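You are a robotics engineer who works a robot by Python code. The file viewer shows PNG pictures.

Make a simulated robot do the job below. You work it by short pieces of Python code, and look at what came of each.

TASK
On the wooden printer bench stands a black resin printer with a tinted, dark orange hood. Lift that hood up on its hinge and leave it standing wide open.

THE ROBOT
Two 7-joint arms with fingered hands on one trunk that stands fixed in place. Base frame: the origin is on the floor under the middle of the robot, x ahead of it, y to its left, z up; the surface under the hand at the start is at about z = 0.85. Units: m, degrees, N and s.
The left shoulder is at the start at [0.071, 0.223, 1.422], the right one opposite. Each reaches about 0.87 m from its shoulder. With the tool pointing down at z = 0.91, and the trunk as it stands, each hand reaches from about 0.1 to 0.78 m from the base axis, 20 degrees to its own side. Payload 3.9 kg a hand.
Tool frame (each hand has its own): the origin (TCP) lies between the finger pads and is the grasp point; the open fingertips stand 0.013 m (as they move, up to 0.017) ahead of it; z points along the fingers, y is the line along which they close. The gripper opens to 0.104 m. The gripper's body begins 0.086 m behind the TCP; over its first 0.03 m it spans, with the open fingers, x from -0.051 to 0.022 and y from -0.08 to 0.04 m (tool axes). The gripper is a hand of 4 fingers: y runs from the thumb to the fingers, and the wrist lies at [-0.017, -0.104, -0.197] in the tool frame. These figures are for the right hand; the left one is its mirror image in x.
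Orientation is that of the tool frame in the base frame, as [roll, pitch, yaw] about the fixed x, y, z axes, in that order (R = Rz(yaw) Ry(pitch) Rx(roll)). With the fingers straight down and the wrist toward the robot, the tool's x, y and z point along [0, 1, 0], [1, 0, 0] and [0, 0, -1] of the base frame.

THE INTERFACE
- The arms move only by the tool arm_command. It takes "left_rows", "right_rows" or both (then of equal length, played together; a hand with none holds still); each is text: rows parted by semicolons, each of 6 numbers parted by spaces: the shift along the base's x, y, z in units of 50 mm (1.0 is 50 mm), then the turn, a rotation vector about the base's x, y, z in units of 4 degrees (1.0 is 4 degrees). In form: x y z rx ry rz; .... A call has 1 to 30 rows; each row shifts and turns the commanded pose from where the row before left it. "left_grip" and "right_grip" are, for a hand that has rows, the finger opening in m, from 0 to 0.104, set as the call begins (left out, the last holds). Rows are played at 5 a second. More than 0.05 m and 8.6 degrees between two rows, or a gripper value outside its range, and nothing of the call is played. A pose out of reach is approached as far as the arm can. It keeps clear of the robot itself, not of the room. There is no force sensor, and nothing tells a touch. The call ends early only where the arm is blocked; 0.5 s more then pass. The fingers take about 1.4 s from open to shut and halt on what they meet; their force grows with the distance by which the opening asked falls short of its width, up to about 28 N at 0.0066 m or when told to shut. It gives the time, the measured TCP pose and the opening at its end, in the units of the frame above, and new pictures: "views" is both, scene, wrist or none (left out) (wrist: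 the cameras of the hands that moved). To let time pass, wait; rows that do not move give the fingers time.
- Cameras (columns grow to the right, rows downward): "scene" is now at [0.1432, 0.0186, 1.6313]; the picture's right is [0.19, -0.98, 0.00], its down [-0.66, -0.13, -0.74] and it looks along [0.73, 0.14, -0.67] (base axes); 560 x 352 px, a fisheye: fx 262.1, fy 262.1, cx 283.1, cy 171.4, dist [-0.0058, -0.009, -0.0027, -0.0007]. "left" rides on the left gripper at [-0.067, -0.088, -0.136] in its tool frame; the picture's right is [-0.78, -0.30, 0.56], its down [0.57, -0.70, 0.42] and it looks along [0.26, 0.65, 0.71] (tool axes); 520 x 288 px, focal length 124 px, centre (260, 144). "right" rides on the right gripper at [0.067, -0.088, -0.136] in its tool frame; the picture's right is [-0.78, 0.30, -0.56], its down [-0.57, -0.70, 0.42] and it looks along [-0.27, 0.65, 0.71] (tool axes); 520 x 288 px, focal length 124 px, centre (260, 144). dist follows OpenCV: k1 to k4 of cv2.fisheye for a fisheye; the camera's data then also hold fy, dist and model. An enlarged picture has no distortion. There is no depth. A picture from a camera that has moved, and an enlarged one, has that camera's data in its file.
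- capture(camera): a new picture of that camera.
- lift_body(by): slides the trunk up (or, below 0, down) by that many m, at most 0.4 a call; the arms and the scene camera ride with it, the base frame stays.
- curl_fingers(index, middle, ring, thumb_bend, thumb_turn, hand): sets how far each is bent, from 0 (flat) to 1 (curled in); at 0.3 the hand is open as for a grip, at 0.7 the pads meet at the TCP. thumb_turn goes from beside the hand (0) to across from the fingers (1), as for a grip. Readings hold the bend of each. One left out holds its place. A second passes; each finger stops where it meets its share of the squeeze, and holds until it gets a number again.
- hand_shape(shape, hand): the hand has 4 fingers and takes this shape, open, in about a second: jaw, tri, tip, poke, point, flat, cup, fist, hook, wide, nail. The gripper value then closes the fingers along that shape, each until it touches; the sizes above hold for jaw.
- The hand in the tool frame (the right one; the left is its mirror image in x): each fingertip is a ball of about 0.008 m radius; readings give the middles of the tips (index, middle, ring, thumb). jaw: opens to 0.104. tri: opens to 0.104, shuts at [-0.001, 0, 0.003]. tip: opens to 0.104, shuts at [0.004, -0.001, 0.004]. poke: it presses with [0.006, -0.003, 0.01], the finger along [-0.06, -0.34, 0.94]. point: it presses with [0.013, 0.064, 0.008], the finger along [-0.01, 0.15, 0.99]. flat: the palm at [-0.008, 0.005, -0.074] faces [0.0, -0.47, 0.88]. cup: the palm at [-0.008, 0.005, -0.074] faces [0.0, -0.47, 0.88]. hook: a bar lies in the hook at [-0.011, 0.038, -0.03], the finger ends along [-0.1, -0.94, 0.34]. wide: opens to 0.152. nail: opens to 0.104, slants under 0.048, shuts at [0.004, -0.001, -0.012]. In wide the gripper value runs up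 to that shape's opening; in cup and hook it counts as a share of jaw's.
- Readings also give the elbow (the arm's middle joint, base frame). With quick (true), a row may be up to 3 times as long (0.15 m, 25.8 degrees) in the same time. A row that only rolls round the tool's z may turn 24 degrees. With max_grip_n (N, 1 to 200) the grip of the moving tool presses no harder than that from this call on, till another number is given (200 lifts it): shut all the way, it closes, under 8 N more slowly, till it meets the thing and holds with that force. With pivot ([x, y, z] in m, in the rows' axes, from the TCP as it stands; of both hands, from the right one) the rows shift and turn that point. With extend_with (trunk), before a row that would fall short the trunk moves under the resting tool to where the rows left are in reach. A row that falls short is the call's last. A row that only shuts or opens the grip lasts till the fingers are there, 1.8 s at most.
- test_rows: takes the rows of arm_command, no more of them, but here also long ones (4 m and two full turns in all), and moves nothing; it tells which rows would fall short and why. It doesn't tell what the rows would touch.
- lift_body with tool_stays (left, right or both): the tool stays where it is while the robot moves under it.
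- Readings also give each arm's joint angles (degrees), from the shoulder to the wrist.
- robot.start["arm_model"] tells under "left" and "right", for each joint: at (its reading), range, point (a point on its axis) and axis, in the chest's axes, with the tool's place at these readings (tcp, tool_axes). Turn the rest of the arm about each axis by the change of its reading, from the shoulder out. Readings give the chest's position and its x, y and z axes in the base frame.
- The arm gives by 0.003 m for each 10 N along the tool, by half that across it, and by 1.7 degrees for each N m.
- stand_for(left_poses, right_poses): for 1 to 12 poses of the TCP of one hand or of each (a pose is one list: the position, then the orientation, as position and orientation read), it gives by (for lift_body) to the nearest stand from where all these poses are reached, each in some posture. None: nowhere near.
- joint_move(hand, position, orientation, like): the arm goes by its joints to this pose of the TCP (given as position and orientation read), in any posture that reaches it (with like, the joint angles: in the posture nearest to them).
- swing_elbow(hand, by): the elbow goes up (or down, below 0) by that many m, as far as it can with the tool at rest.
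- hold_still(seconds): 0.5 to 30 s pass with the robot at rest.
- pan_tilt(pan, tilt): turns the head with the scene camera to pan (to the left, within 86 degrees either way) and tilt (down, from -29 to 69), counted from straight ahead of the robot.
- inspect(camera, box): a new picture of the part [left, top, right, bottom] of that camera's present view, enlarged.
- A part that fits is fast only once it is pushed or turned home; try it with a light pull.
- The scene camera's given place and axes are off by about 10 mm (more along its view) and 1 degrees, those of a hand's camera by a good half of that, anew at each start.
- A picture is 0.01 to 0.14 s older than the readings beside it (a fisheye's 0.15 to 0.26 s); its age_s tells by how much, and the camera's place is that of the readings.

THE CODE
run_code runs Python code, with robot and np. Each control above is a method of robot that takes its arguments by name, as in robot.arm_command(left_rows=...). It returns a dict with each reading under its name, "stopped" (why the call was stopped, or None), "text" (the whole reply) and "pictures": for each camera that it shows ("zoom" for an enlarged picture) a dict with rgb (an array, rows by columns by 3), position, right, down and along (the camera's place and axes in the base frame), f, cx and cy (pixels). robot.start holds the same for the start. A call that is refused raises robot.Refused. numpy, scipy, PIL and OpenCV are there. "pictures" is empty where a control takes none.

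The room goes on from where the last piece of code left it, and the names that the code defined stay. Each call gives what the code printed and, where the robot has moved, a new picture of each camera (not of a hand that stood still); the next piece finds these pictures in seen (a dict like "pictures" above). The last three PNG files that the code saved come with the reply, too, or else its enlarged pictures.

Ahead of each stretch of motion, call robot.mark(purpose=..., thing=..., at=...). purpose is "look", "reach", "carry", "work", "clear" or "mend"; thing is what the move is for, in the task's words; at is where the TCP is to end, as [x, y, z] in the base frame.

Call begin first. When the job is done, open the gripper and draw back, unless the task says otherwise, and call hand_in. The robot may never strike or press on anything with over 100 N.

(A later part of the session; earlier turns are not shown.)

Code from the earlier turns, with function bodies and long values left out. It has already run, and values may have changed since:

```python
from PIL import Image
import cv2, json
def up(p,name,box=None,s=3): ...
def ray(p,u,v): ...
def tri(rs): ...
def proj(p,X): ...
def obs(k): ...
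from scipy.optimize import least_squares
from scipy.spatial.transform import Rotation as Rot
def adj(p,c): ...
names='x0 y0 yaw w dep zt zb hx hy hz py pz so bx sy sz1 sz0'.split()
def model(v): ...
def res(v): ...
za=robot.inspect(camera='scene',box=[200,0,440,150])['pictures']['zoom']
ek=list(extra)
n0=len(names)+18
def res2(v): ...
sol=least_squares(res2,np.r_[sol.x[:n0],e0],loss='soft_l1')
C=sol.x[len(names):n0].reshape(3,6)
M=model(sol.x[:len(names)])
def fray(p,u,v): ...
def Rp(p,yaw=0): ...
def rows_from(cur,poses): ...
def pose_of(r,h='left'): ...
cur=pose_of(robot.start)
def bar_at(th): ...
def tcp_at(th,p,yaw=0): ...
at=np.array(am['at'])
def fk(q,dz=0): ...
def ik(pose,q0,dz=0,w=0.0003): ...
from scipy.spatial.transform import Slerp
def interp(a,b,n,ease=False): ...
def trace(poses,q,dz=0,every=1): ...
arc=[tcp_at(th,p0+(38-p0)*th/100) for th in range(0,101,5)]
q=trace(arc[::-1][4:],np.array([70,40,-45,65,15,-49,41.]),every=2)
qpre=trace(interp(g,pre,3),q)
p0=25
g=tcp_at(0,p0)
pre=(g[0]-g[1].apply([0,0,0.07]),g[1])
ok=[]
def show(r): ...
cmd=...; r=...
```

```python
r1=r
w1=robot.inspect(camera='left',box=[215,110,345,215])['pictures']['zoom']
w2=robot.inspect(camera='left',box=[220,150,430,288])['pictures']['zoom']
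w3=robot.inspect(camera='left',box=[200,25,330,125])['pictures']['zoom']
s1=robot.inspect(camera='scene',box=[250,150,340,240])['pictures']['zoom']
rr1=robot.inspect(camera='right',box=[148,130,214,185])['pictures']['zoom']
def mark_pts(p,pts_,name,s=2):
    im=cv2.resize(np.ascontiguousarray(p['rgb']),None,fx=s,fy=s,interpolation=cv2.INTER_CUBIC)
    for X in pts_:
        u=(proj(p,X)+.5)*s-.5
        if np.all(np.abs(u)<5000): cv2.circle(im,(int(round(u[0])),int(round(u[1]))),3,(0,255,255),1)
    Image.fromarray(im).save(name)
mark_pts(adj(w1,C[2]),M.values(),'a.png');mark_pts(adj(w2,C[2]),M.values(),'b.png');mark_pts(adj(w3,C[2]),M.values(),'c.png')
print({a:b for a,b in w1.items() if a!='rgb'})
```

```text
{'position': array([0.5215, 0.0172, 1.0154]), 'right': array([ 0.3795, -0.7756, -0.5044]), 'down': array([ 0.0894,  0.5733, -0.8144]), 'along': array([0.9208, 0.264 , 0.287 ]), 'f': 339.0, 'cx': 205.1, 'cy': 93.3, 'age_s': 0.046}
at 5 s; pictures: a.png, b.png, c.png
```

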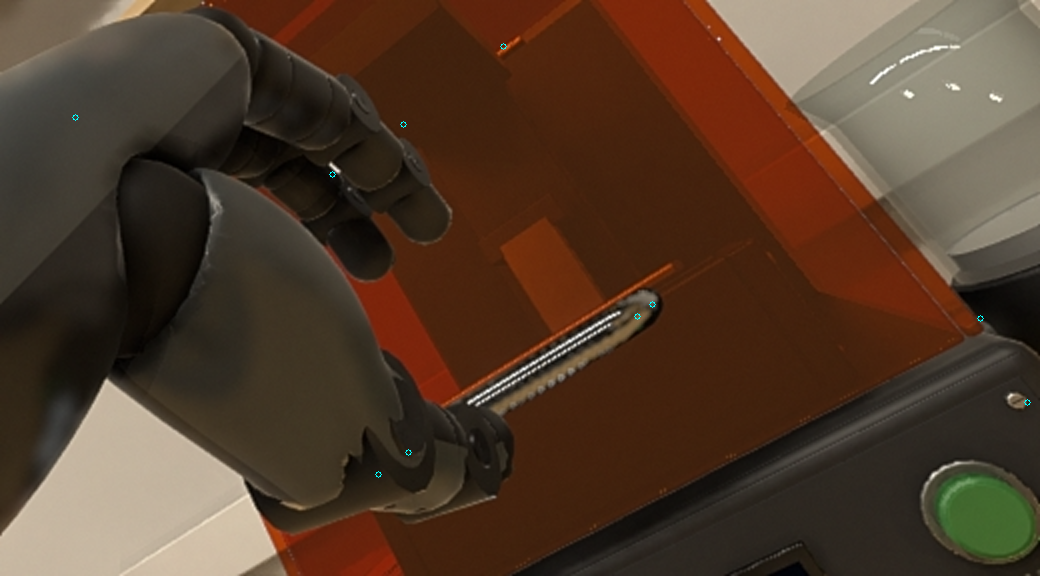

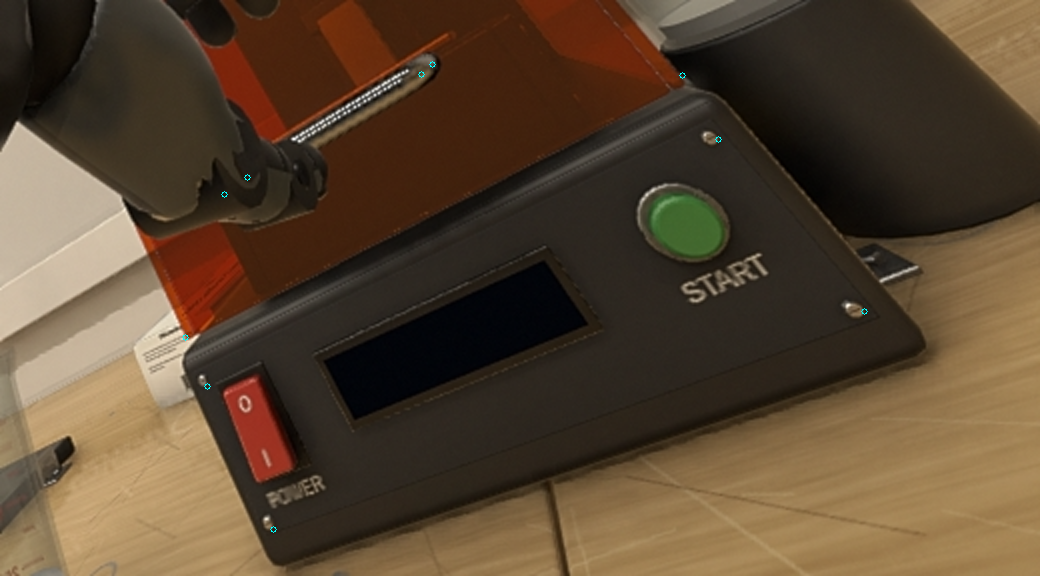

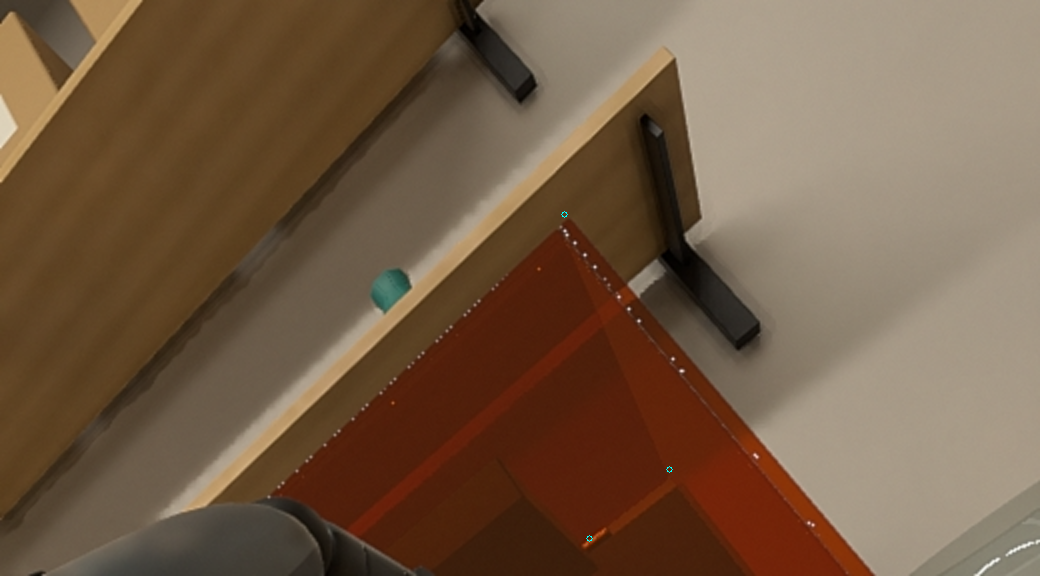

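```python
Rl0=cur[1];Rl1=pose_of(r1)[1]
def adjL(p,c,Rnow):
    D=(Rnow*Rl0.inv())
    return adj(p,np.r_[D.apply(c[:3]),D.apply(c[3:])])
h=lambda u,v:((u+.5)/2-.5,(v+.5)/2-.5)
new=[('sTL',w2,h(203,381),1),('sBL',w2,h(268,523),1),('sTR',w2,h(710,137),1),('sBR',w2,h(852,309),1),('BFR',w2,h(678,88),3),('BFL',w2,h(188,338),3),
('postR',w1,h(648,302),2),('barR',w1,h(630,320),3),('hingeR',w3,h(595,538),1.5),('TFR',w3,h(565,217),1.5)]
newE=[('corner',w3,h(667,46),1),('brbot',w3,h(750,338),1.5)]
def res3(v):
    r=list(res2(v));M=model(v[:len(names)]);C=v[len(names):n0].reshape(3,6);E=dict(zip(ek,v[n0:].reshape(-1,3)))
    for k,p,uv,s in new: r+=list((proj(adjL(p,C[2],Rl1),M[k])-uv)/s)
    for k,p,uv,s in newE: r+=list((proj(adjL(p,C[2],Rl1),E[k])-uv)/s)
    return np.array(r)
sol=least_squares(res3,sol.x,loss='soft_l1')
cov=np.linalg.inv(sol.jac.T@sol.jac)
for n,a,s in zip(names,sol.x,np.sqrt(np.diag(cov))): print(n,round(a,4),round(s,4))
C=sol.x[len(names):n0].reshape(3,6);print(C[:,:3],np.degrees(C[:,3:]));print(np.round(res3(sol.x)[-24:],1))
M=model(sol.x[:len(names)])
for k,X in zip(ek,sol.x[n0:].reshape(-1,3)): print(k,X)
E=dict(zip(ek,sol.x[n0:].reshape(-1,3)))
o,d=ray(adjL(w3,C[2],Rl1),*h(676,58));print('shelf bottom',o+d*(E['corner'][0]-o[0])/d[0])
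o,d=ray(adj(za,C[0]),463,173);print('shelf bottom',o+d*(E['corner'][0]-o[0])/d[0])
ft=pose_of(r1)[0]+Rl1.apply(np.array(r1['left_fingertips']))
mark_pts(adjL(w1,C[2],Rl1),list(M.values())+list(ft),'a.png');mark_pts(adj(s1,C[0]),list(M.values())+list(ft),'b.png');mark_pts(adj(rr1,C[1]),list(M.values())+list(ft),'c.png')
```

```text
x0 0.7801 0.0019
y0 0.0978 0.0034
yaw 0.0009 0.0037
w 0.1331 0.0007
dep 0.277 0.0027
zt 1.2393 0.0019
zb 0.9554 0.0027
hx 0.2874 0.0024
hy 0.0551 0.0006
hz 1.2379 0.0021
py 0.0557 0.0006
pz 1.0095 0.0023
so 0.0372 0.0016
bx -0.0097 0.0011
sy 0.126 0.0007
sz1 0.9359 0.0024
sz0 0.8722 0.0026
[[ 0.0094  0.0011 -0.0068]
 [-0.0018 -0.0018  0.0023]
 [ 0.0002  0.0013  0.0001]] [[-0.6551  0.1639 -0.0732]
 [-1.1786 -0.4205  0.1519]
 [ 0.2002 -0.2646  0.2867]]
[ 0.2 -0.2 -0.1 -0.3 -0.2  0.5  0.4  0.   0.4 -1.3 -0.6 -0.3 -0.1  0.6  0.4 -0.5 -1.   0.4  0.1 -0.1 -0.6  0.1  0.5  0.1]
drop [0.7599 0.1962 0.851 ]
spot [ 0.9224 -0.2723  0.851 ]
start [ 0.767  -0.0019  0.9161]
power [0.7656 0.2028 0.9096]
rookbase [1.1815 0.2229 1.5627]
corner [ 1.0815 -0.242   1.5575]
brbot [ 1.291  -0.2029  1.3994]
vasetop [1.1833 0.0706 1.6741]
gear [1.1604 0.3741 1.5725]
shelf bottom [ 1.0815 -0.241   1.5411]
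shelf bottom [ 1.0815 -0.246   1.5399]
at 5 s; pictures: a.png, b.png, c.png
```

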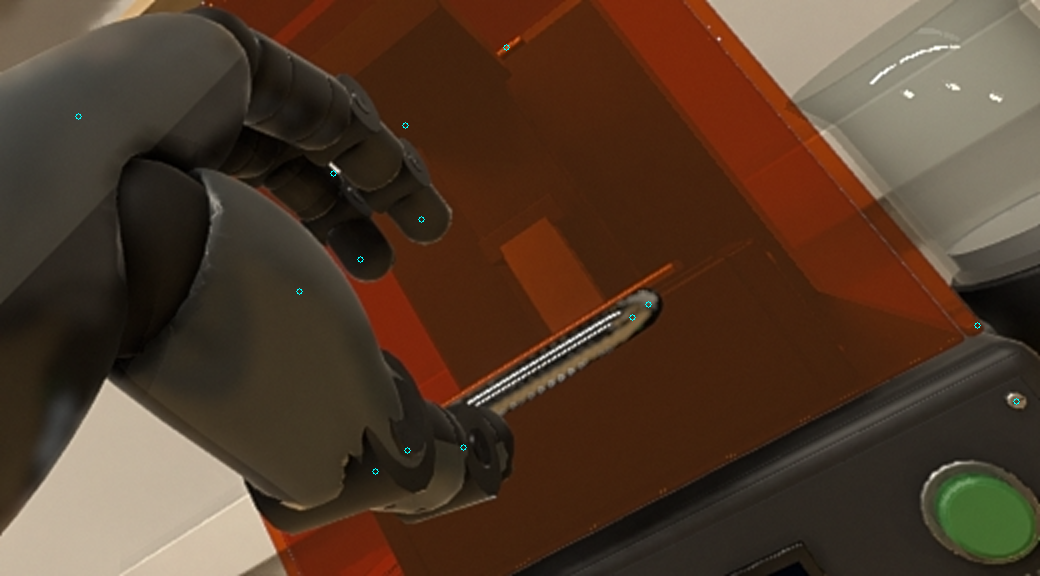

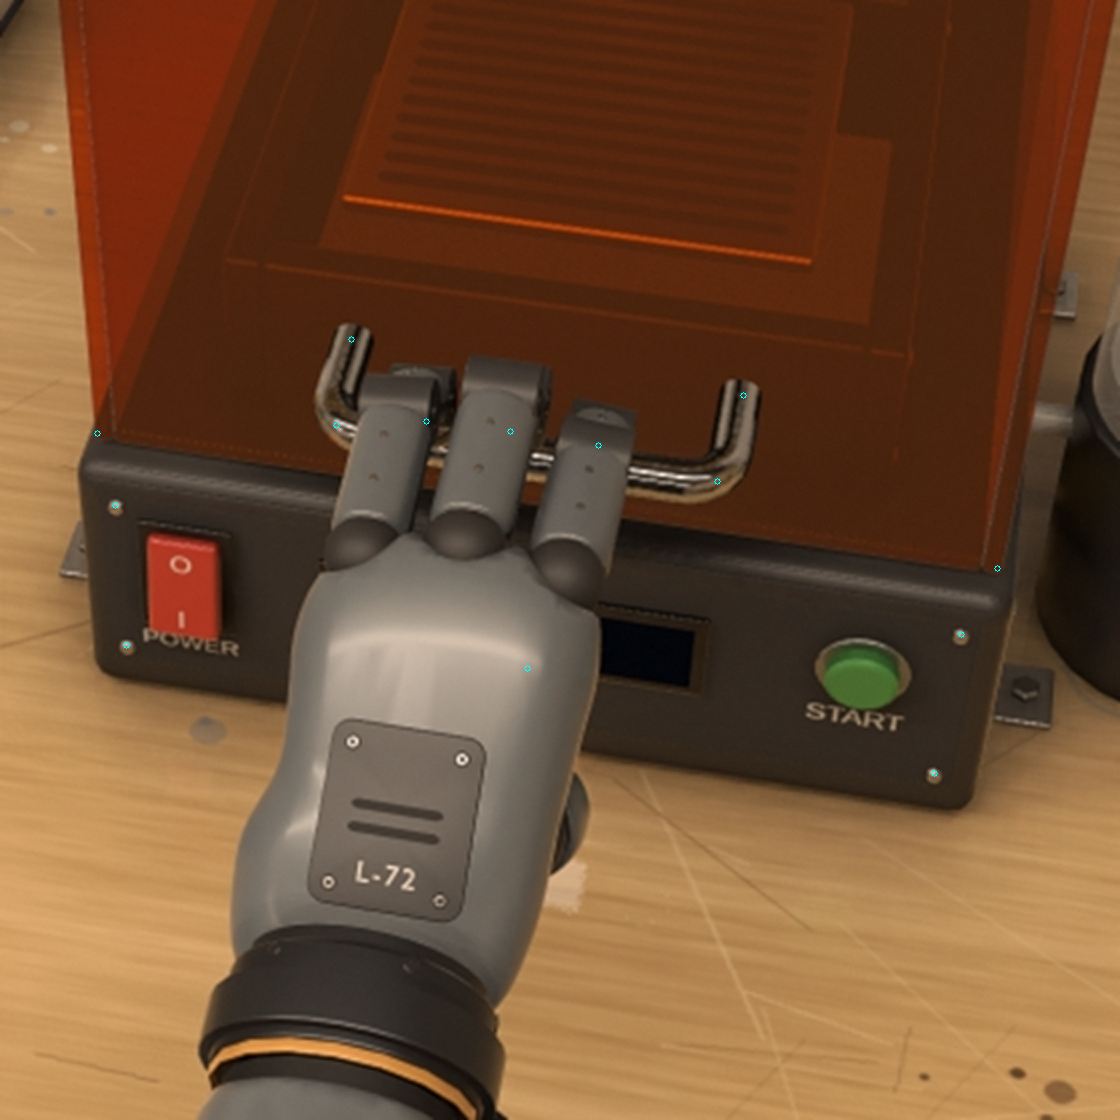

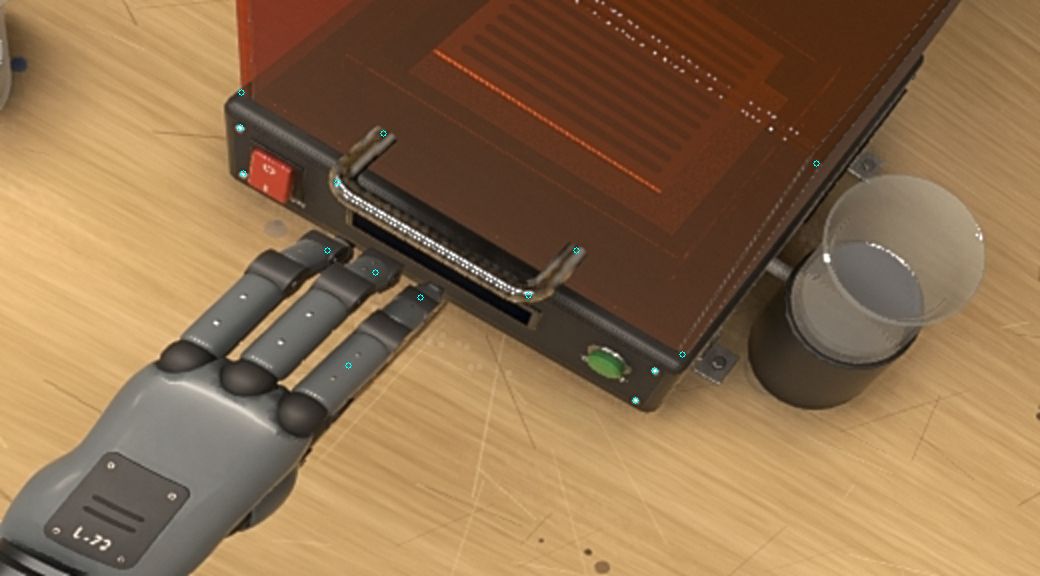

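```python
H=np.array([1.0675,0.098,1.2385]);B=np.array([0.742,0.098,1.0095])
G=np.array([0.011,0,-0.003])
g=tcp_at(0,25)
robot.mark(purpose='reach',thing='handle of the printer hood',at=[float(a) for a in g[0]])
r=robot.arm_command(left_rows=rows_from(cmd,interp(cmd,g,5,ease=True)));show(r);print(g[0])
if r['stopped'] is None and np.linalg.norm(pose_of(r)[0]-g[0])<0.003:
    cmd=g
    r=robot.arm_command(left_rows='0 0 0 0 0 0',left_grip=0.0);show(r)
w=robot.inspect(camera='left',box=[215,110,345,215])['pictures']['zoom']
s=robot.inspect(camera='scene',box=[255,150,335,220])['pictures']['zoom']
rr=robot.inspect(camera='right',box=[148,130,214,175])['pictures']['zoom']
```

```text
stopped None
clock 6.7
left_position [0.7448, 0.088, 1.01]
left_orientation [115.1, 0.0, 89.8]
left_gripper_width 0.0477
left_bend [0.52, 0.52, 0.51, 0.52, 1.0]
left_fingertips [[-0.0108, 0.0311, 0.0039], [0.0114, 0.0317, 0.0032], [0.0324, 0.0323, -0.0004], [0.0005, -0.0317, 0.0033]]
left_joint angles [43.0, 9.7, -67.2, 19.7, -92.0, -56.5, 163.1]
left_elbow [0.2854, 0.2195, 1.2186]
chest position [0.0012, -0.0003, 1.4221]
[0.7447 0.087  1.0082]
stopped None
clock 8.8
left_position [0.7462, 0.0881, 1.0102]
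left_orientation [115.2, -0.2, 90.0]
left_gripper_width 0.0047
left_bend [0.69, 0.69, 0.68, 0.68, 1.0]
left_fingertips [[-0.0085, 0.0093, 0.0038], [0.0104, 0.0082, 0.0037], [0.0304, 0.0098, 0.0003], [0.0001, -0.0103, 0.0032]]
left_joint angles [43.0, 9.7, -67.2, 19.6, -92.0, -56.4, 163.0]
left_elbow [0.2852, 0.2163, 1.2188]
chest position [0.0018, -0.0006, 1.4221]
at 9 s; pictures: scene, left, 038_zoom.png, 039_zoom.png, 040_zoom.png
```

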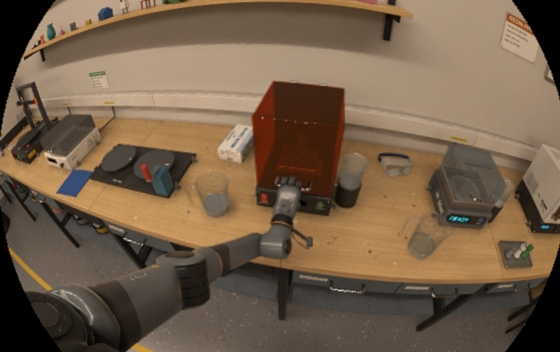

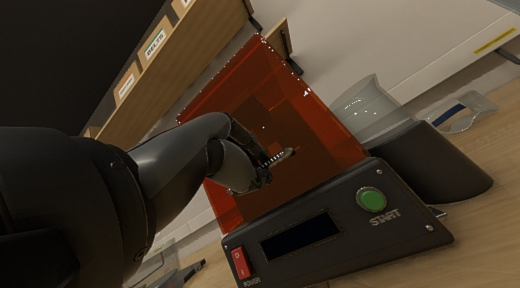

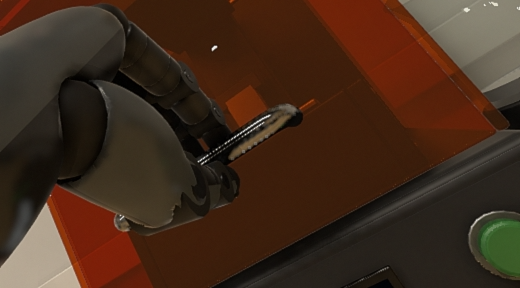

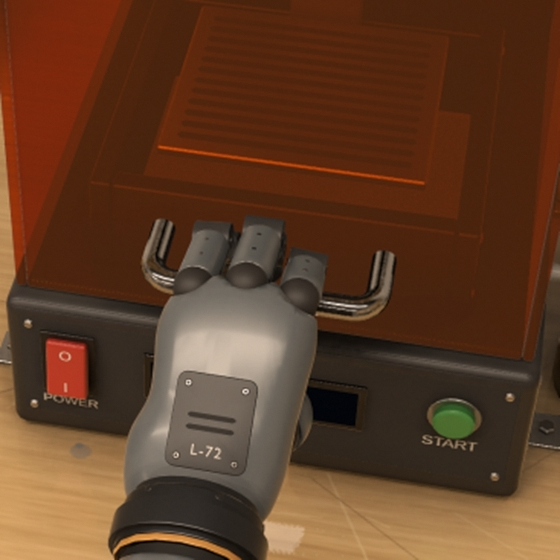

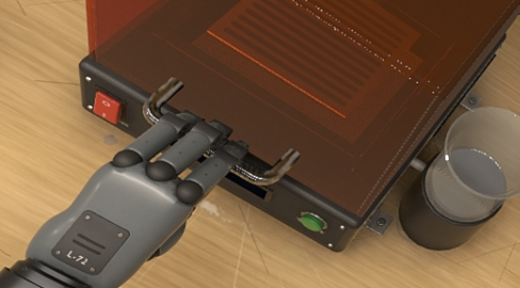

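```python
def pf(th): return 25+(45-25)*min(th/80,1)
print(robot.test_rows(left_rows=rows_from(cmd,[tcp_at(th,pf(th)) for th in range(4,97,4)]))['text'])
ths=[0.7,2,4,6.5,9.5,13,16.5,20,23.5,27,30.5,34,37.5,40.5,43,45]
path=[tcp_at(t,pf(t)) for t in ths]
robot.mark(purpose='work',thing='printer hood',at=[float(a) for a in path[-1][0]])
r=robot.arm_command(left_rows=rows_from(cmd,path));show(r);print(path[-1][0]);cmd=path[-1]
def hood_pts(th):
    R=Rot.from_euler('y',th,degrees=True)
    return [H+R.apply(M[k]-H) for k in ('TFL','TFR','BFL','BFR','postL','postR','barL','barR','hingeL','hingeR')]
w=robot.inspect(camera='left',box=[215,110,345,215])['pictures']['zoom']
s=robot.inspect(camera='scene',box=[200,20,390,210])['pictures']['zoom']
mark_pts(adjL(w,C[2],pose_of(r)[1]),hood_pts(45),'a.png');mark_pts(adj(s,C[0]),hood_pts(45),'b.png')
```

```text
every row is in reach
left fingertips at the last pose, as now bent (base frame): [[0.886, 0.08, 1.588], [0.886, 0.099, 1.588], [0.884, 0.118, 1.592], [0.871, 0.088, 1.575]]
stopped None
clock 12.4
left_position [0.6833, 0.0881, 1.2979]
left_orientation [126.9, -0.1, 89.6]
left_gripper_width 0.002
left_bend [0.7, 0.7, 0.68, 0.68, 1.0]
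left_fingertips [[-0.0066, 0.0086, 0.0042], [0.0104, 0.0082, 0.0037], [0.0302, 0.0099, 0.0008], [0.0, -0.0098, 0.0016]]
left_joint angles [34.2, 38.2, -46.3, 106.3, -33.2, -56.9, 80.0]
left_elbow [0.2515, 0.3673, 1.2421]
chest position [0.0038, 0.0003, 1.4221]
[0.6778 0.087  1.305 ]
at 12 s; pictures: scene, left, a.png, b.png
```

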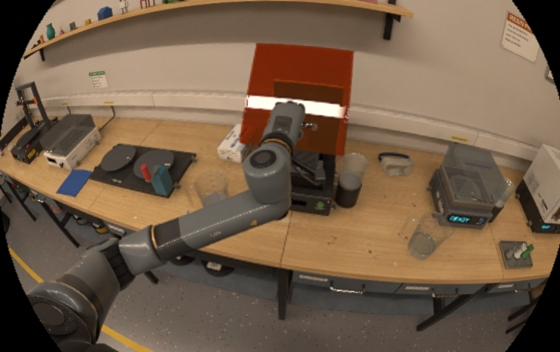

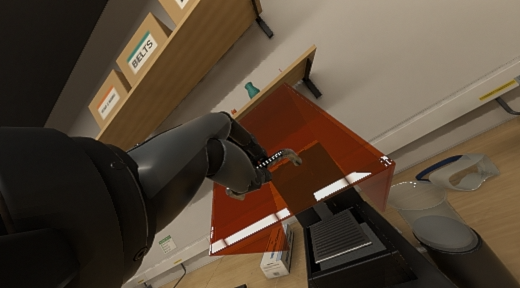

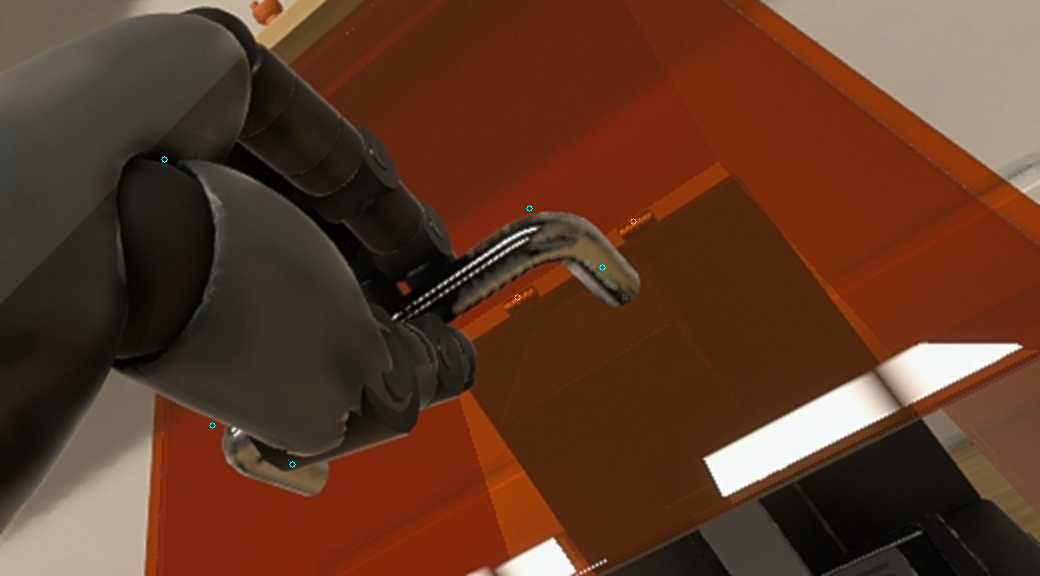

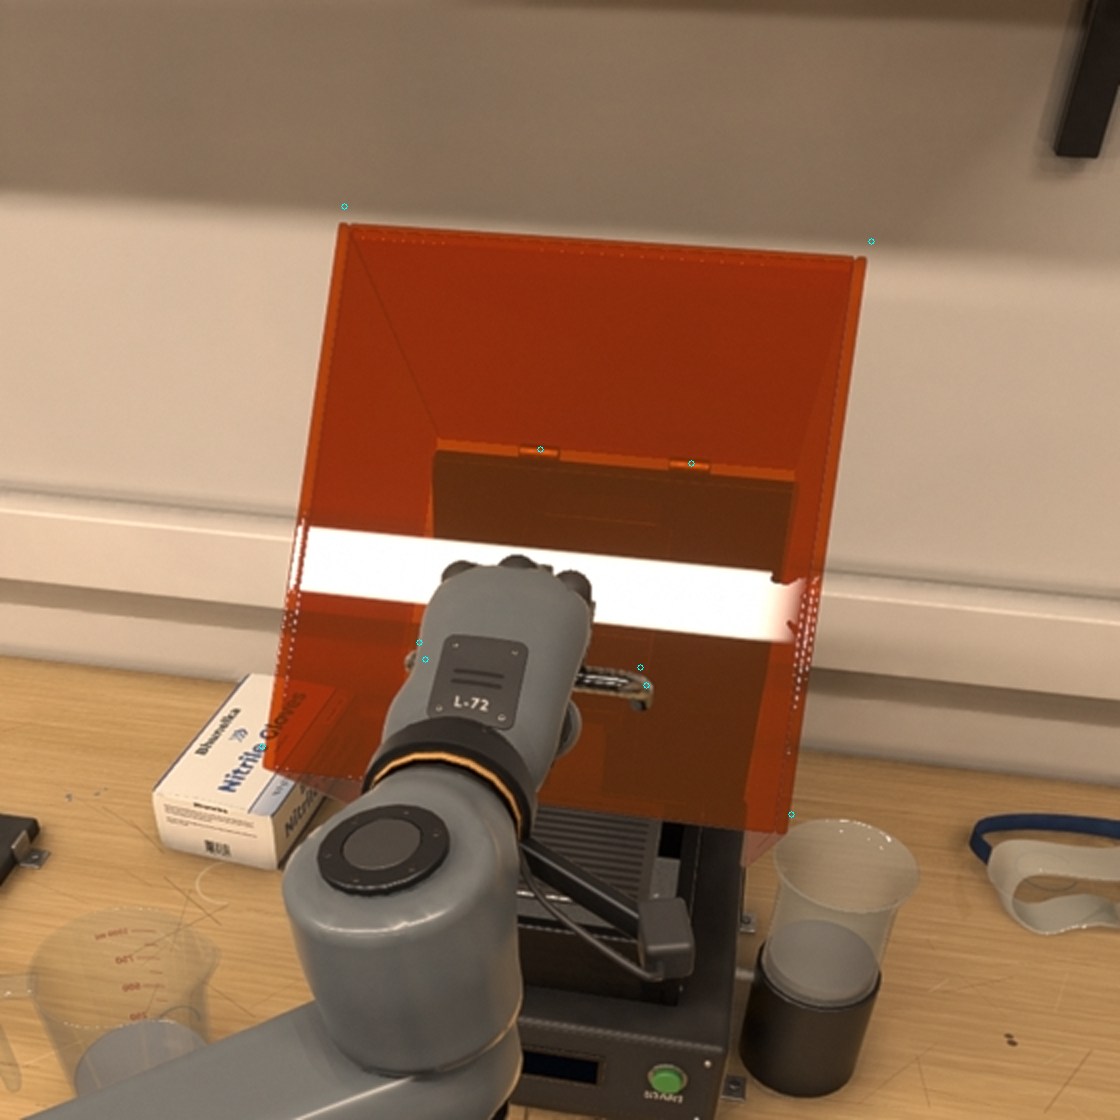

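```python
r2=r;w45=w;s45=s
rr45=robot.inspect(camera='right',box=[130,60,260,170])['pictures']['zoom']
wf45=robot.inspect(camera='left',box=[190,70,410,270])['pictures']['zoom']
mark_pts(adj(rr45,C[1]),hood_pts(43),'a.png');mark_pts(adjL(wf45,C[2],pose_of(r)[1]),hood_pts(43),'b.png');mark_pts(adjL(w45,C[2],pose_of(r)[1]),hood_pts(43),'c.png')
print(r['chest axes'],r['right_position'],r['right_orientation'],s45['position'],rr45['position'])
t=robot.test_rows(left_rows='0 0 0 0 0 0');print(t['text'])
print(fk(np.array(r['left_joint angles']))[0])
```

```text
[[1.0, 0.0005, -0.0027], [-0.0005, 1.0, -0.0002], [0.0027, 0.0002, 1.0]] [0.5718, -0.1158, 1.6505] [-179.8, 0.1, 89.9] [0.1469 0.0188 1.6303] [ 0.4833 -0.0496  1.7882]
every row is in reach
left fingertips at the last pose, as now bent (base frame): [[0.686, 0.081, 1.31], [0.687, 0.099, 1.31], [0.685, 0.118, 1.313], [0.674, 0.088, 1.296]]
[0.6808 0.0869 1.2994]
at 12 s; pictures: scene, a.png, b.png, c.png
```

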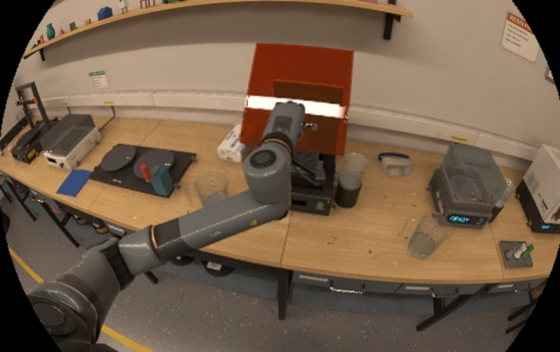

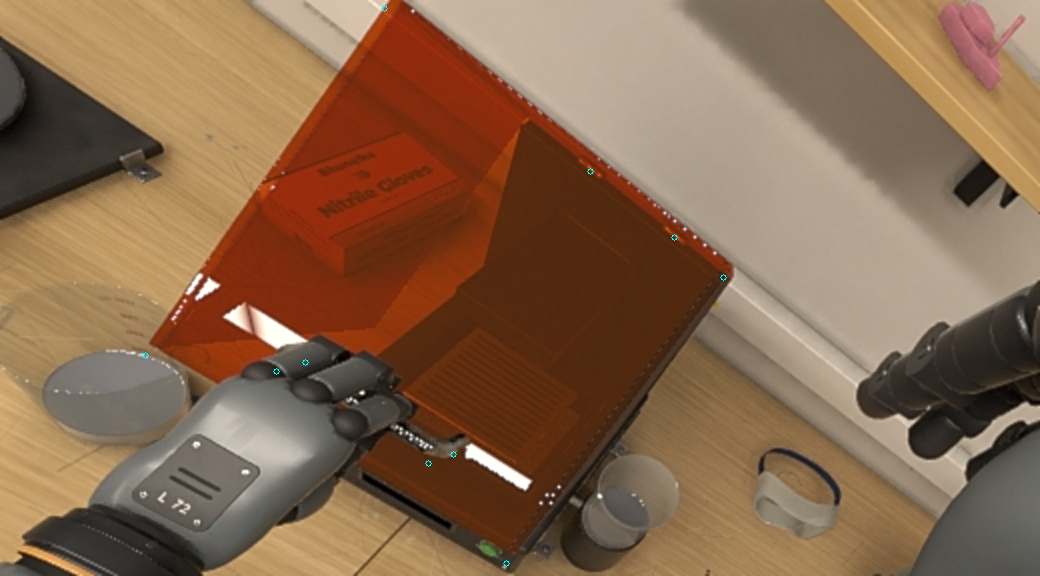

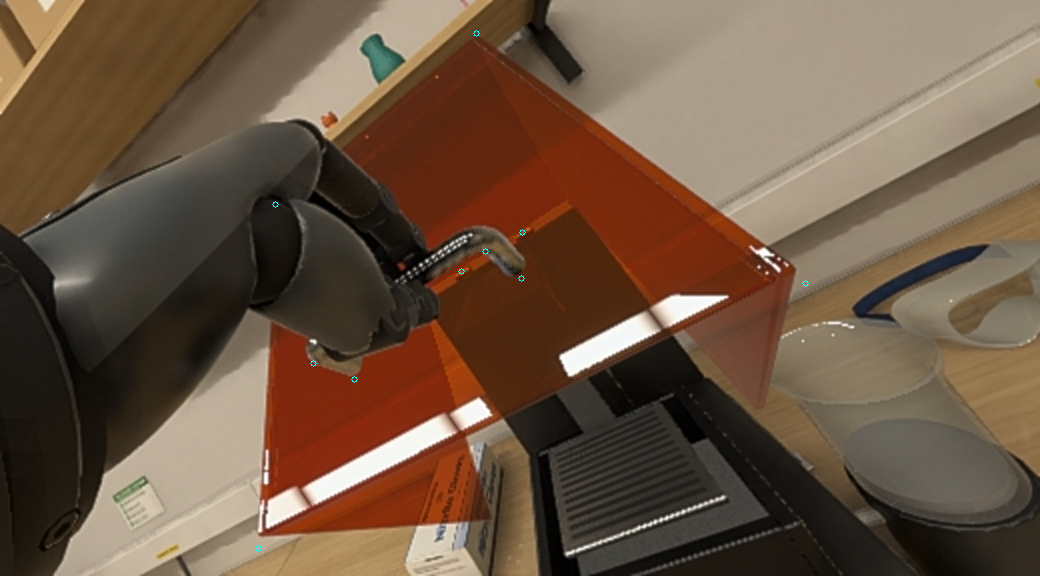

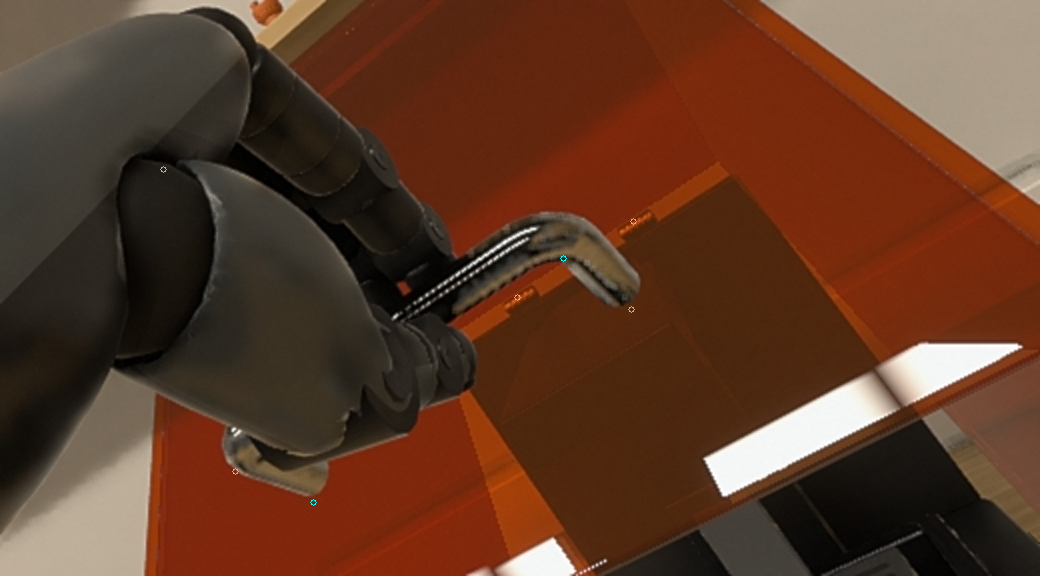

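```python
Rl2=pose_of(r2)[1]
o45=[(0,s45,None,{'TFL':(342,223),'TFR':(866,258),'BFL':(264,766),'BFR':(787,833),'postR':(640,703),'hingeL':(540,452),'hingeR':(690,466)}),
(1,rr45,None,{'TFR':(733,268),'BFL':(150,343),'BFR':(513,571),'postR':(462,442),'barR':(436,450),'hingeL':(590,167),'hingeR':(676,234)}),
(2,wf45,Rl2,{'TFR':(478,37),'BFR':(797,268),'BFL':(260,536),'postR':(517,268),'postL':(350,368),'barR':(478,238),'barL':(313,350)}),
(2,w45,Rl2,{'postR':(622,293),'barR':(545,230),'postL':(314,482),'barL':(236,442),'hingeL':(520,298),'hingeR':(637,222)})]
n1=len(sol.x)
def hood_res(M,C,ob,th,Hx):
    R=Rot.from_euler('y',th,degrees=True);r=[]
    for i,p,Rn,d in ob:
        q=adjL(p,C[2],Rn) if i==2 else adj(p,C[i])
        for k,uv in d.items():
            X=M[k] if k.startswith('hinge') else Hx+R.apply(M[k]-Hx)
            r+=list((proj(q,X)-h(*uv))/(2.5 if k[:3] in('pos','bar') else 1.2))
    return r
def res4(v):
    M=model(v[:len(names)]);C=v[len(names):n0].reshape(3,6)
    Hx=(M['hingeL']+M['hingeR'])/2+[v[n1+1],0,v[n1+2]]
    return np.r_[res3(v[:n1]),hood_res(M,C,o45,v[n1],Hx),v[n1+1:n1+3]/0.003]
sol4=least_squares(res4,np.r_[sol.x,43,0,0],loss='soft_l1');v=sol4.x
cov=np.linalg.inv(sol4.jac.T@sol4.jac)
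for n,a,s in zip(names,v,np.sqrt(np.diag(cov))): print(n,round(a,4),round(s,4))
print(v[n1:],np.sqrt(np.diag(cov))[n1:]);print(np.round(res4(v)[-56:],1))
M4=model(v[:len(names)]);C4=v[len(names):n0].reshape(3,6);print(C4[:,:3],np.degrees(C4[:,3:]))
H4=(M4['hingeL']+M4['hingeR'])/2+[v[n1+1],0,v[n1+2]];B4=(M4['barL']+M4['barR'])/2-[0.003,0,0]
b45=H4+Rot.from_euler('y',v[n1],degrees=True).apply(B4-H4)
print(H4,B4,b45,np.linalg.norm(B4-H4),'bar in tool',Rl2.inv().apply(b45-pose_of(r2)[0]))
print(dict(zip(ek,v[n0:n1].reshape(-1,3)))['corner'])
```

```text
x0 0.7813 0.0018
y0 0.0968 0.0031
yaw -0.0009 0.0025
w 0.1336 0.0006
dep 0.2765 0.0026
zt 1.2392 0.0017
zb 0.9535 0.0023
hx 0.2878 0.002
hy 0.0551 0.0005
hz 1.2368 0.0019
py 0.0554 0.0005
pz 1.0098 0.0021
so 0.0387 0.0011
bx -0.0105 0.0011
sy 0.1259 0.0005
sz1 0.9359 0.002
sz0 0.8722 0.0021
[44.1138 -0.003  -0.0045] [0.4181 0.0032 0.0021]
[ 0.3 -0.2  0.4 -0.3  0.1 -0.7  0.  -0.8  0.7 -0.8 -0.1 -0.8  0.4 -0.9 -1.2  0.8 -0.4  2.8 -0.6 -5.  -0.3  0.8 -0.1  0.9  0.1  1.3 -0.7  1.2 -0.5 -0.6 -1.2
  0.9 -0.6  0.5 -0.2 -0.   0.9  0.   0.   0.1 -0.1 -0.2 -0.2 -0.5  0.9  0.8  0.1 -0.2 -0.4  0.6 -0.6 -0.3 -0.8 -0.1 -1.  -1.5]
[[ 0.0121 -0.0003 -0.0023]
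 [-0.0033 -0.0007  0.0005]
 [-0.0002  0.0008 -0.0005]] [[-0.6019  0.4552 -0.1037]
 [-1.2043 -0.5299 -0.093 ]
 [ 0.1904 -0.3388  0.2372]]
[1.0661 0.0965 1.2323] [0.7426 0.0968 1.0098] [0.679  0.0968 1.2977] 0.39261312133327375 bar in tool [ 0.0087 -0.0028 -0.0034]
[ 1.0808 -0.2431  1.5572]
at 12 s; pictures: none, as the robot has not moved
```

```python
M=M4;C=C4;H=np.array([1.066,0.098,1.2325]);B=np.array([0.7428,0.098,1.0098]);G=np.array([0.011,-0.001,-0.004])
ths=[46,48,51,54.5,58,61.5,65,68.5,71.5,74,76,77.3,78]
path=[tcp_at(t,pf(t)) for t in ths]
print(cmd[0],path[0][0])
robot.mark(purpose='work',thing='printer hood',at=[float(a) for a in path[-1][0]])
r=robot.arm_command(left_rows=rows_from(cmd,path));show(r);print(path[-1][0]);cmd=path[-1]
def status(r):
    p,R=pose_of(r);b=p+R.apply(G)-H;b0=B-H
    th=np.degrees(np.arctan2(b[2],-b[0])-np.arctan2(b0[2],-b0[0]))
    print('angle by hand %.2f radius err %.4f'%(th,np.hypot(b[0],b[2])-np.hypot(b0[0],b0[2])),'err',p-cmd[0],'tool',R.inv().apply(p-cmd[0]),'rot',np.degrees((R*cmd[1].inv()).as_rotvec()),'chest',r['chest position'])
    return th
th=status(r)
def views(r,th):
    global w,s,wf
    w=robot.inspect(camera='left',box=[215,110,345,215])['pictures']['zoom']
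    wf=robot.inspect(camera='left',box=[170,70,410,288])['pictures']['zoom']
    s=robot.inspect(camera='scene',box=[200,0,400,200])['pictures']['zoom']
    mark_pts(adjL(w,C[2],pose_of(r)[1]),hood_pts(th),'a.png');mark_pts(adj(s,C[0]),hood_pts(th),'b.png');mark_pts(adjL(wf,C[2],pose_of(r)[1]),hood_pts(th),'c.png')
views(r,th)
```

```text
[0.6778 0.087  1.305 ] [0.6851 0.087  1.3087]
stopped None
clock 16.1
left_position [0.7864, 0.0878, 1.4994]
left_orientation [134.5, -0.1, 90.0]
left_gripper_width 0.0026
left_bend [0.71, 0.71, 0.7, 0.68, 1.0]
left_fingertips [[-0.0072, 0.0053, 0.0026], [0.0109, 0.0063, 0.0028], [0.0304, 0.0089, -0.0006], [-0.0012, -0.0078, 0.0008]]
left_joint angles [68.2, 33.9, -38.4, 85.7, 5.8, -62.5, 55.5]
left_elbow [0.3624, 0.305, 1.3748]
chest position [0.0037, 0.0009, 1.4222]
[0.7845 0.087  1.5002]
angle by hand 78.10 radius err -0.0019 err [ 0.0019  0.0008 -0.0008] tool [0.0008 0.0007 0.0019] rot [ 0.1 -0.  -0. ] chest [0.0037, 0.0009, 1.4222]
at 16 s; pictures: scene, left, a.png, b.png, c.png
```

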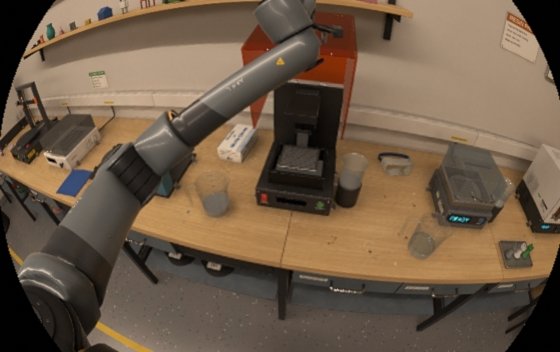

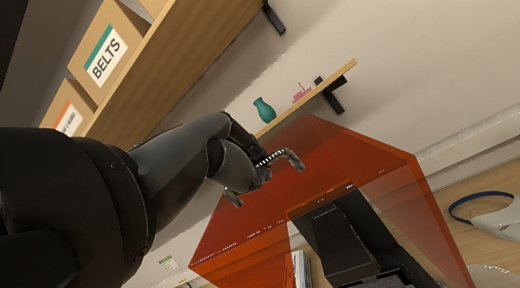

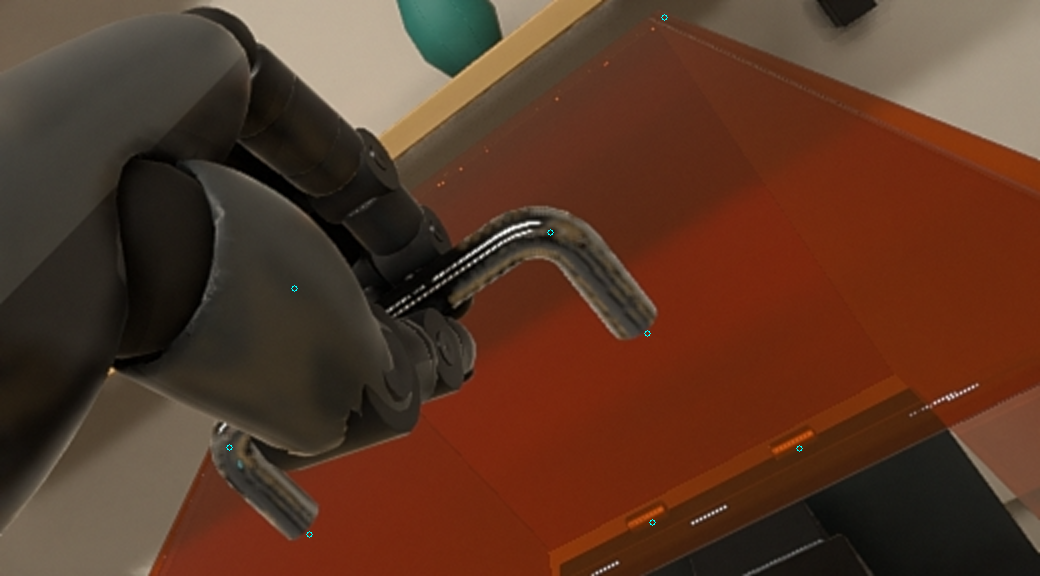

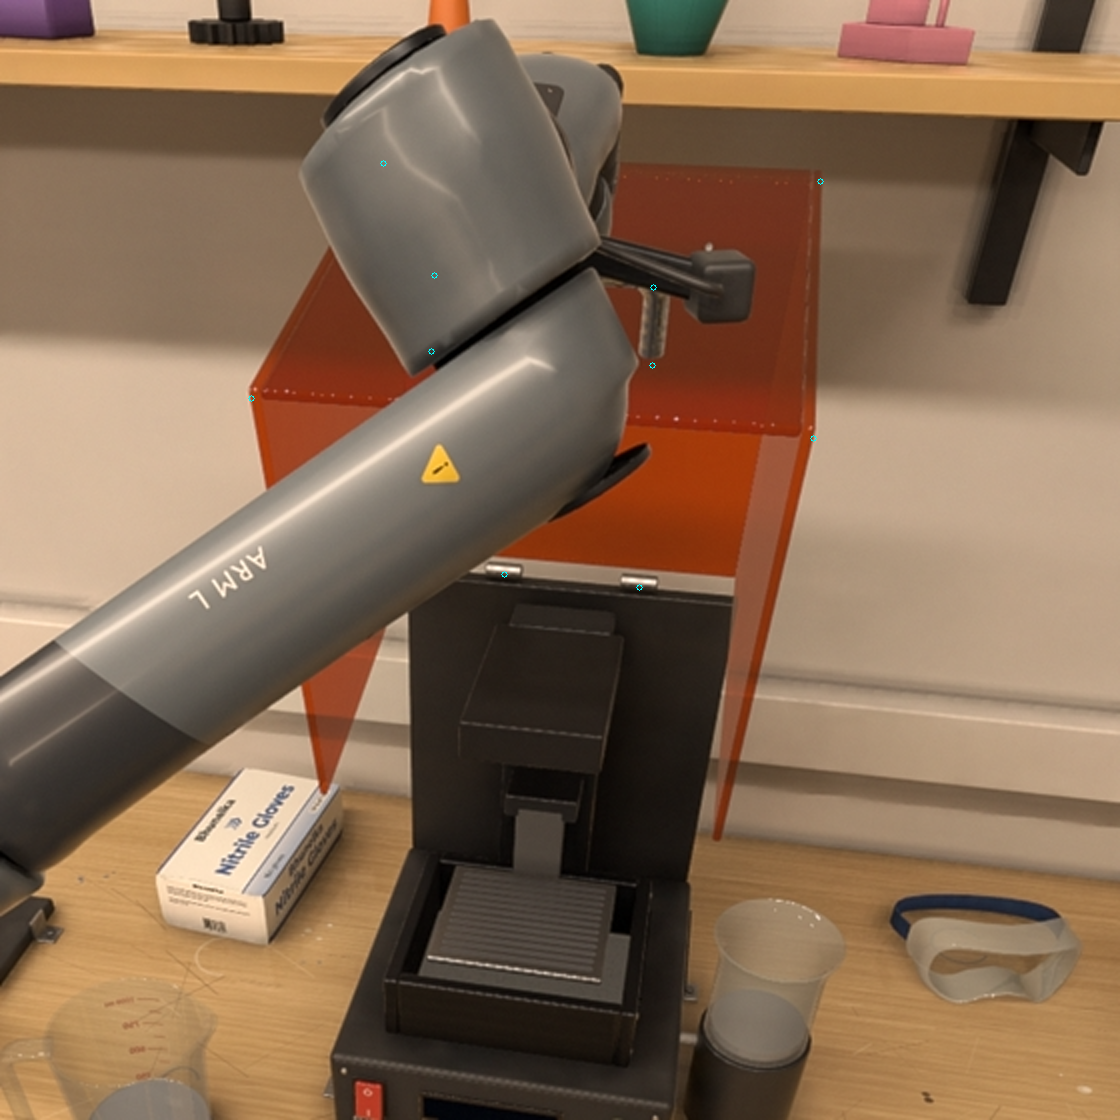

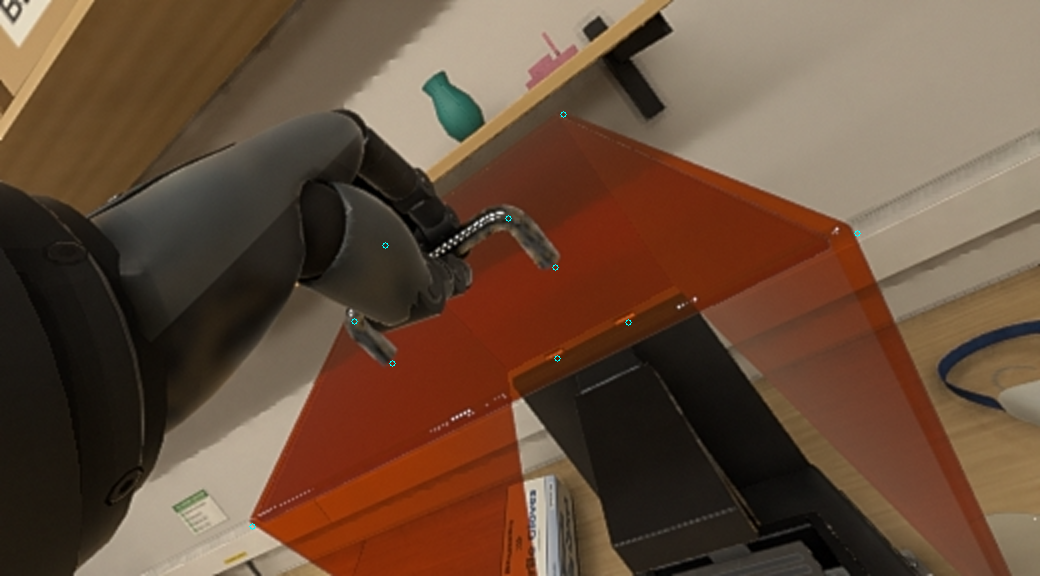

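```python
def pf(th): return 25+20*th/80 if th<80 else (45 if th<93 else 45-(th-93))
print(robot.test_rows(left_rows=rows_from(cmd,[tcp_at(t,pf(t)) for t in range(80,103,2)]))['text'])
robot.mark(purpose='work',thing='printer hood',at=[float(a) for a in tcp_at(95,pf(95))[0]])
thc=78
for t in (81,84,86.5,89,91.5,94,96.5):
    ps=tcp_at(t,pf(t))
    r=robot.arm_command(left_rows=rows_from(cmd,[tcp_at((t+thc)/2,pf((t+thc)/2)),ps]));cmd=ps;thc=t
    th=status(r);print(t,r['stopped'],r['clock'],r['left_gripper_width'],r['left_fingertips'])
    if r['stopped'] or t-th>0.35 or r['left_fingertips'][3][1]<-0.0115: break
show(r);views(r,th)
```

```text
every row is in reach
left fingertips at the last pose, as now bent (base frame): [[0.925, 0.081, 1.596], [0.926, 0.099, 1.597], [0.925, 0.118, 1.601], [0.916, 0.087, 1.587]]
angle by hand 80.99 radius err -0.0016 err [ 0.001  -0.0001 -0.0013] tool [-0.0001 -0.0002  0.0016] rot [ 0.2003  0.1997 -0.1997] chest [0.0036, 0.0011, 1.4222]
81 None 16.8 0.0028 [[-0.0072, 0.0053, 0.0026], [0.0109, 0.0063, 0.0028], [0.0304, 0.0089, -0.0006], [0.0002, -0.0081, 0.0001]]
angle by hand 84.21 radius err -0.0015 err [ 0.002   0.0006 -0.0002] tool [0.0006 0.0013 0.0016] rot [ 0.1005  0.1997 -0.2998] chest [0.004, 0.0009, 1.4222]
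84 None 17.6 0.0024 [[-0.0072, 0.0053, 0.0026], [0.0108, 0.0057, 0.0035], [0.03, 0.0078, -0.0011], [0.0002, -0.0081, 0.0001]]
angle by hand 86.62 radius err -0.0020 err [ 0.0018  0.0007 -0.0011] tool [0.0007 0.0005 0.002 ] rot [ 0.1003  0.0997 -0.3999] chest [0.0042, 0.001, 1.4222]
86.5 None 19.0 0.0026 [[-0.0072, 0.0053, 0.0026], [0.0108, 0.0057, 0.0035], [0.03, 0.0078, -0.0011], [0.0002, -0.0081, 0.0001]]
angle by hand 88.95 radius err -0.0016 err [ 0.0006  0.0009 -0.0015] tool [ 0.0009 -0.0007  0.0015] rot [ 0.1007  0.1997 -0.3998] chest [0.0032, 0.0018, 1.4225]
89 None 19.8 0.0025 [[-0.0072, 0.0053, 0.0026], [0.0108, 0.0057, 0.0035], [0.03, 0.0078, -0.0011], [0.0002, -0.0081, 0.0001]]
angle by hand 91.76 radius err -0.0019 err [ 0.0024  0.0002 -0.0007] tool [0.0002 0.0012 0.0022] rot [ 0.1007  0.1997 -0.3998] chest [0.0045, 0.0005, 1.4211]
91.5 None 20.6 0.0024 [[-0.0072, 0.0053, 0.0026], [0.0108, 0.0057, 0.0035], [0.03, 0.0078, -0.0011], [0.0002, -0.0081, 0.0001]]
angle by hand 93.96 radius err -0.0024 err [ 0.0009 -0.0001 -0.0022] tool [-0.0001 -0.0009  0.0022] rot [ 0.1005  0.2998 -0.1997] chest [0.0044, 0.0009, 1.4211]
94 None 21.6 0.0024 [[-0.0072, 0.0053, 0.0026], [0.0108, 0.0057, 0.0035], [0.03, 0.0078, -0.0011], [0.0002, -0.007, 0.0006]]
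angle by hand 96.56 radius err -0.0018 err [ 0.0011  0.0002 -0.0014] tool [ 0.0002 -0.0003  0.0018] rot [ 0.1003  0.0997 -0.2999] chest [0.0058, -0.0004, 1.4217]
96.5 None 22.4 0.0024 [[-0.0072, 0.0053, 0.0026], [0.011, 0.0037, 0.0017], [0.03, 0.0078, -0.0011], [0.0002, -0.007, 0.0006]]
stopped None
clock 22.4
left_position [0.8861, 0.0872, 1.5755]
left_orientation [131.6, -0.1, 89.7]
left_gripper_width 0.0024
left_bend [0.71, 0.71, 0.7, 0.68, 1.0]
left_fingertips [[-0.0072, 0.0053, 0.0026], [0.011, 0.0037, 0.0017], [0.03, 0.0078, -0.0011], [0.0002, -0.007, 0.0006]]
left_joint angles [89.7, 23.0, -41.1, 43.8, 12.1, -42.3, 49.1]
left_elbow [0.38, 0.2221, 1.4673]
chest position [0.0058, -0.0004, 1.4217]
at 22 s; pictures: scene, left, a.png, b.png, c.png
```

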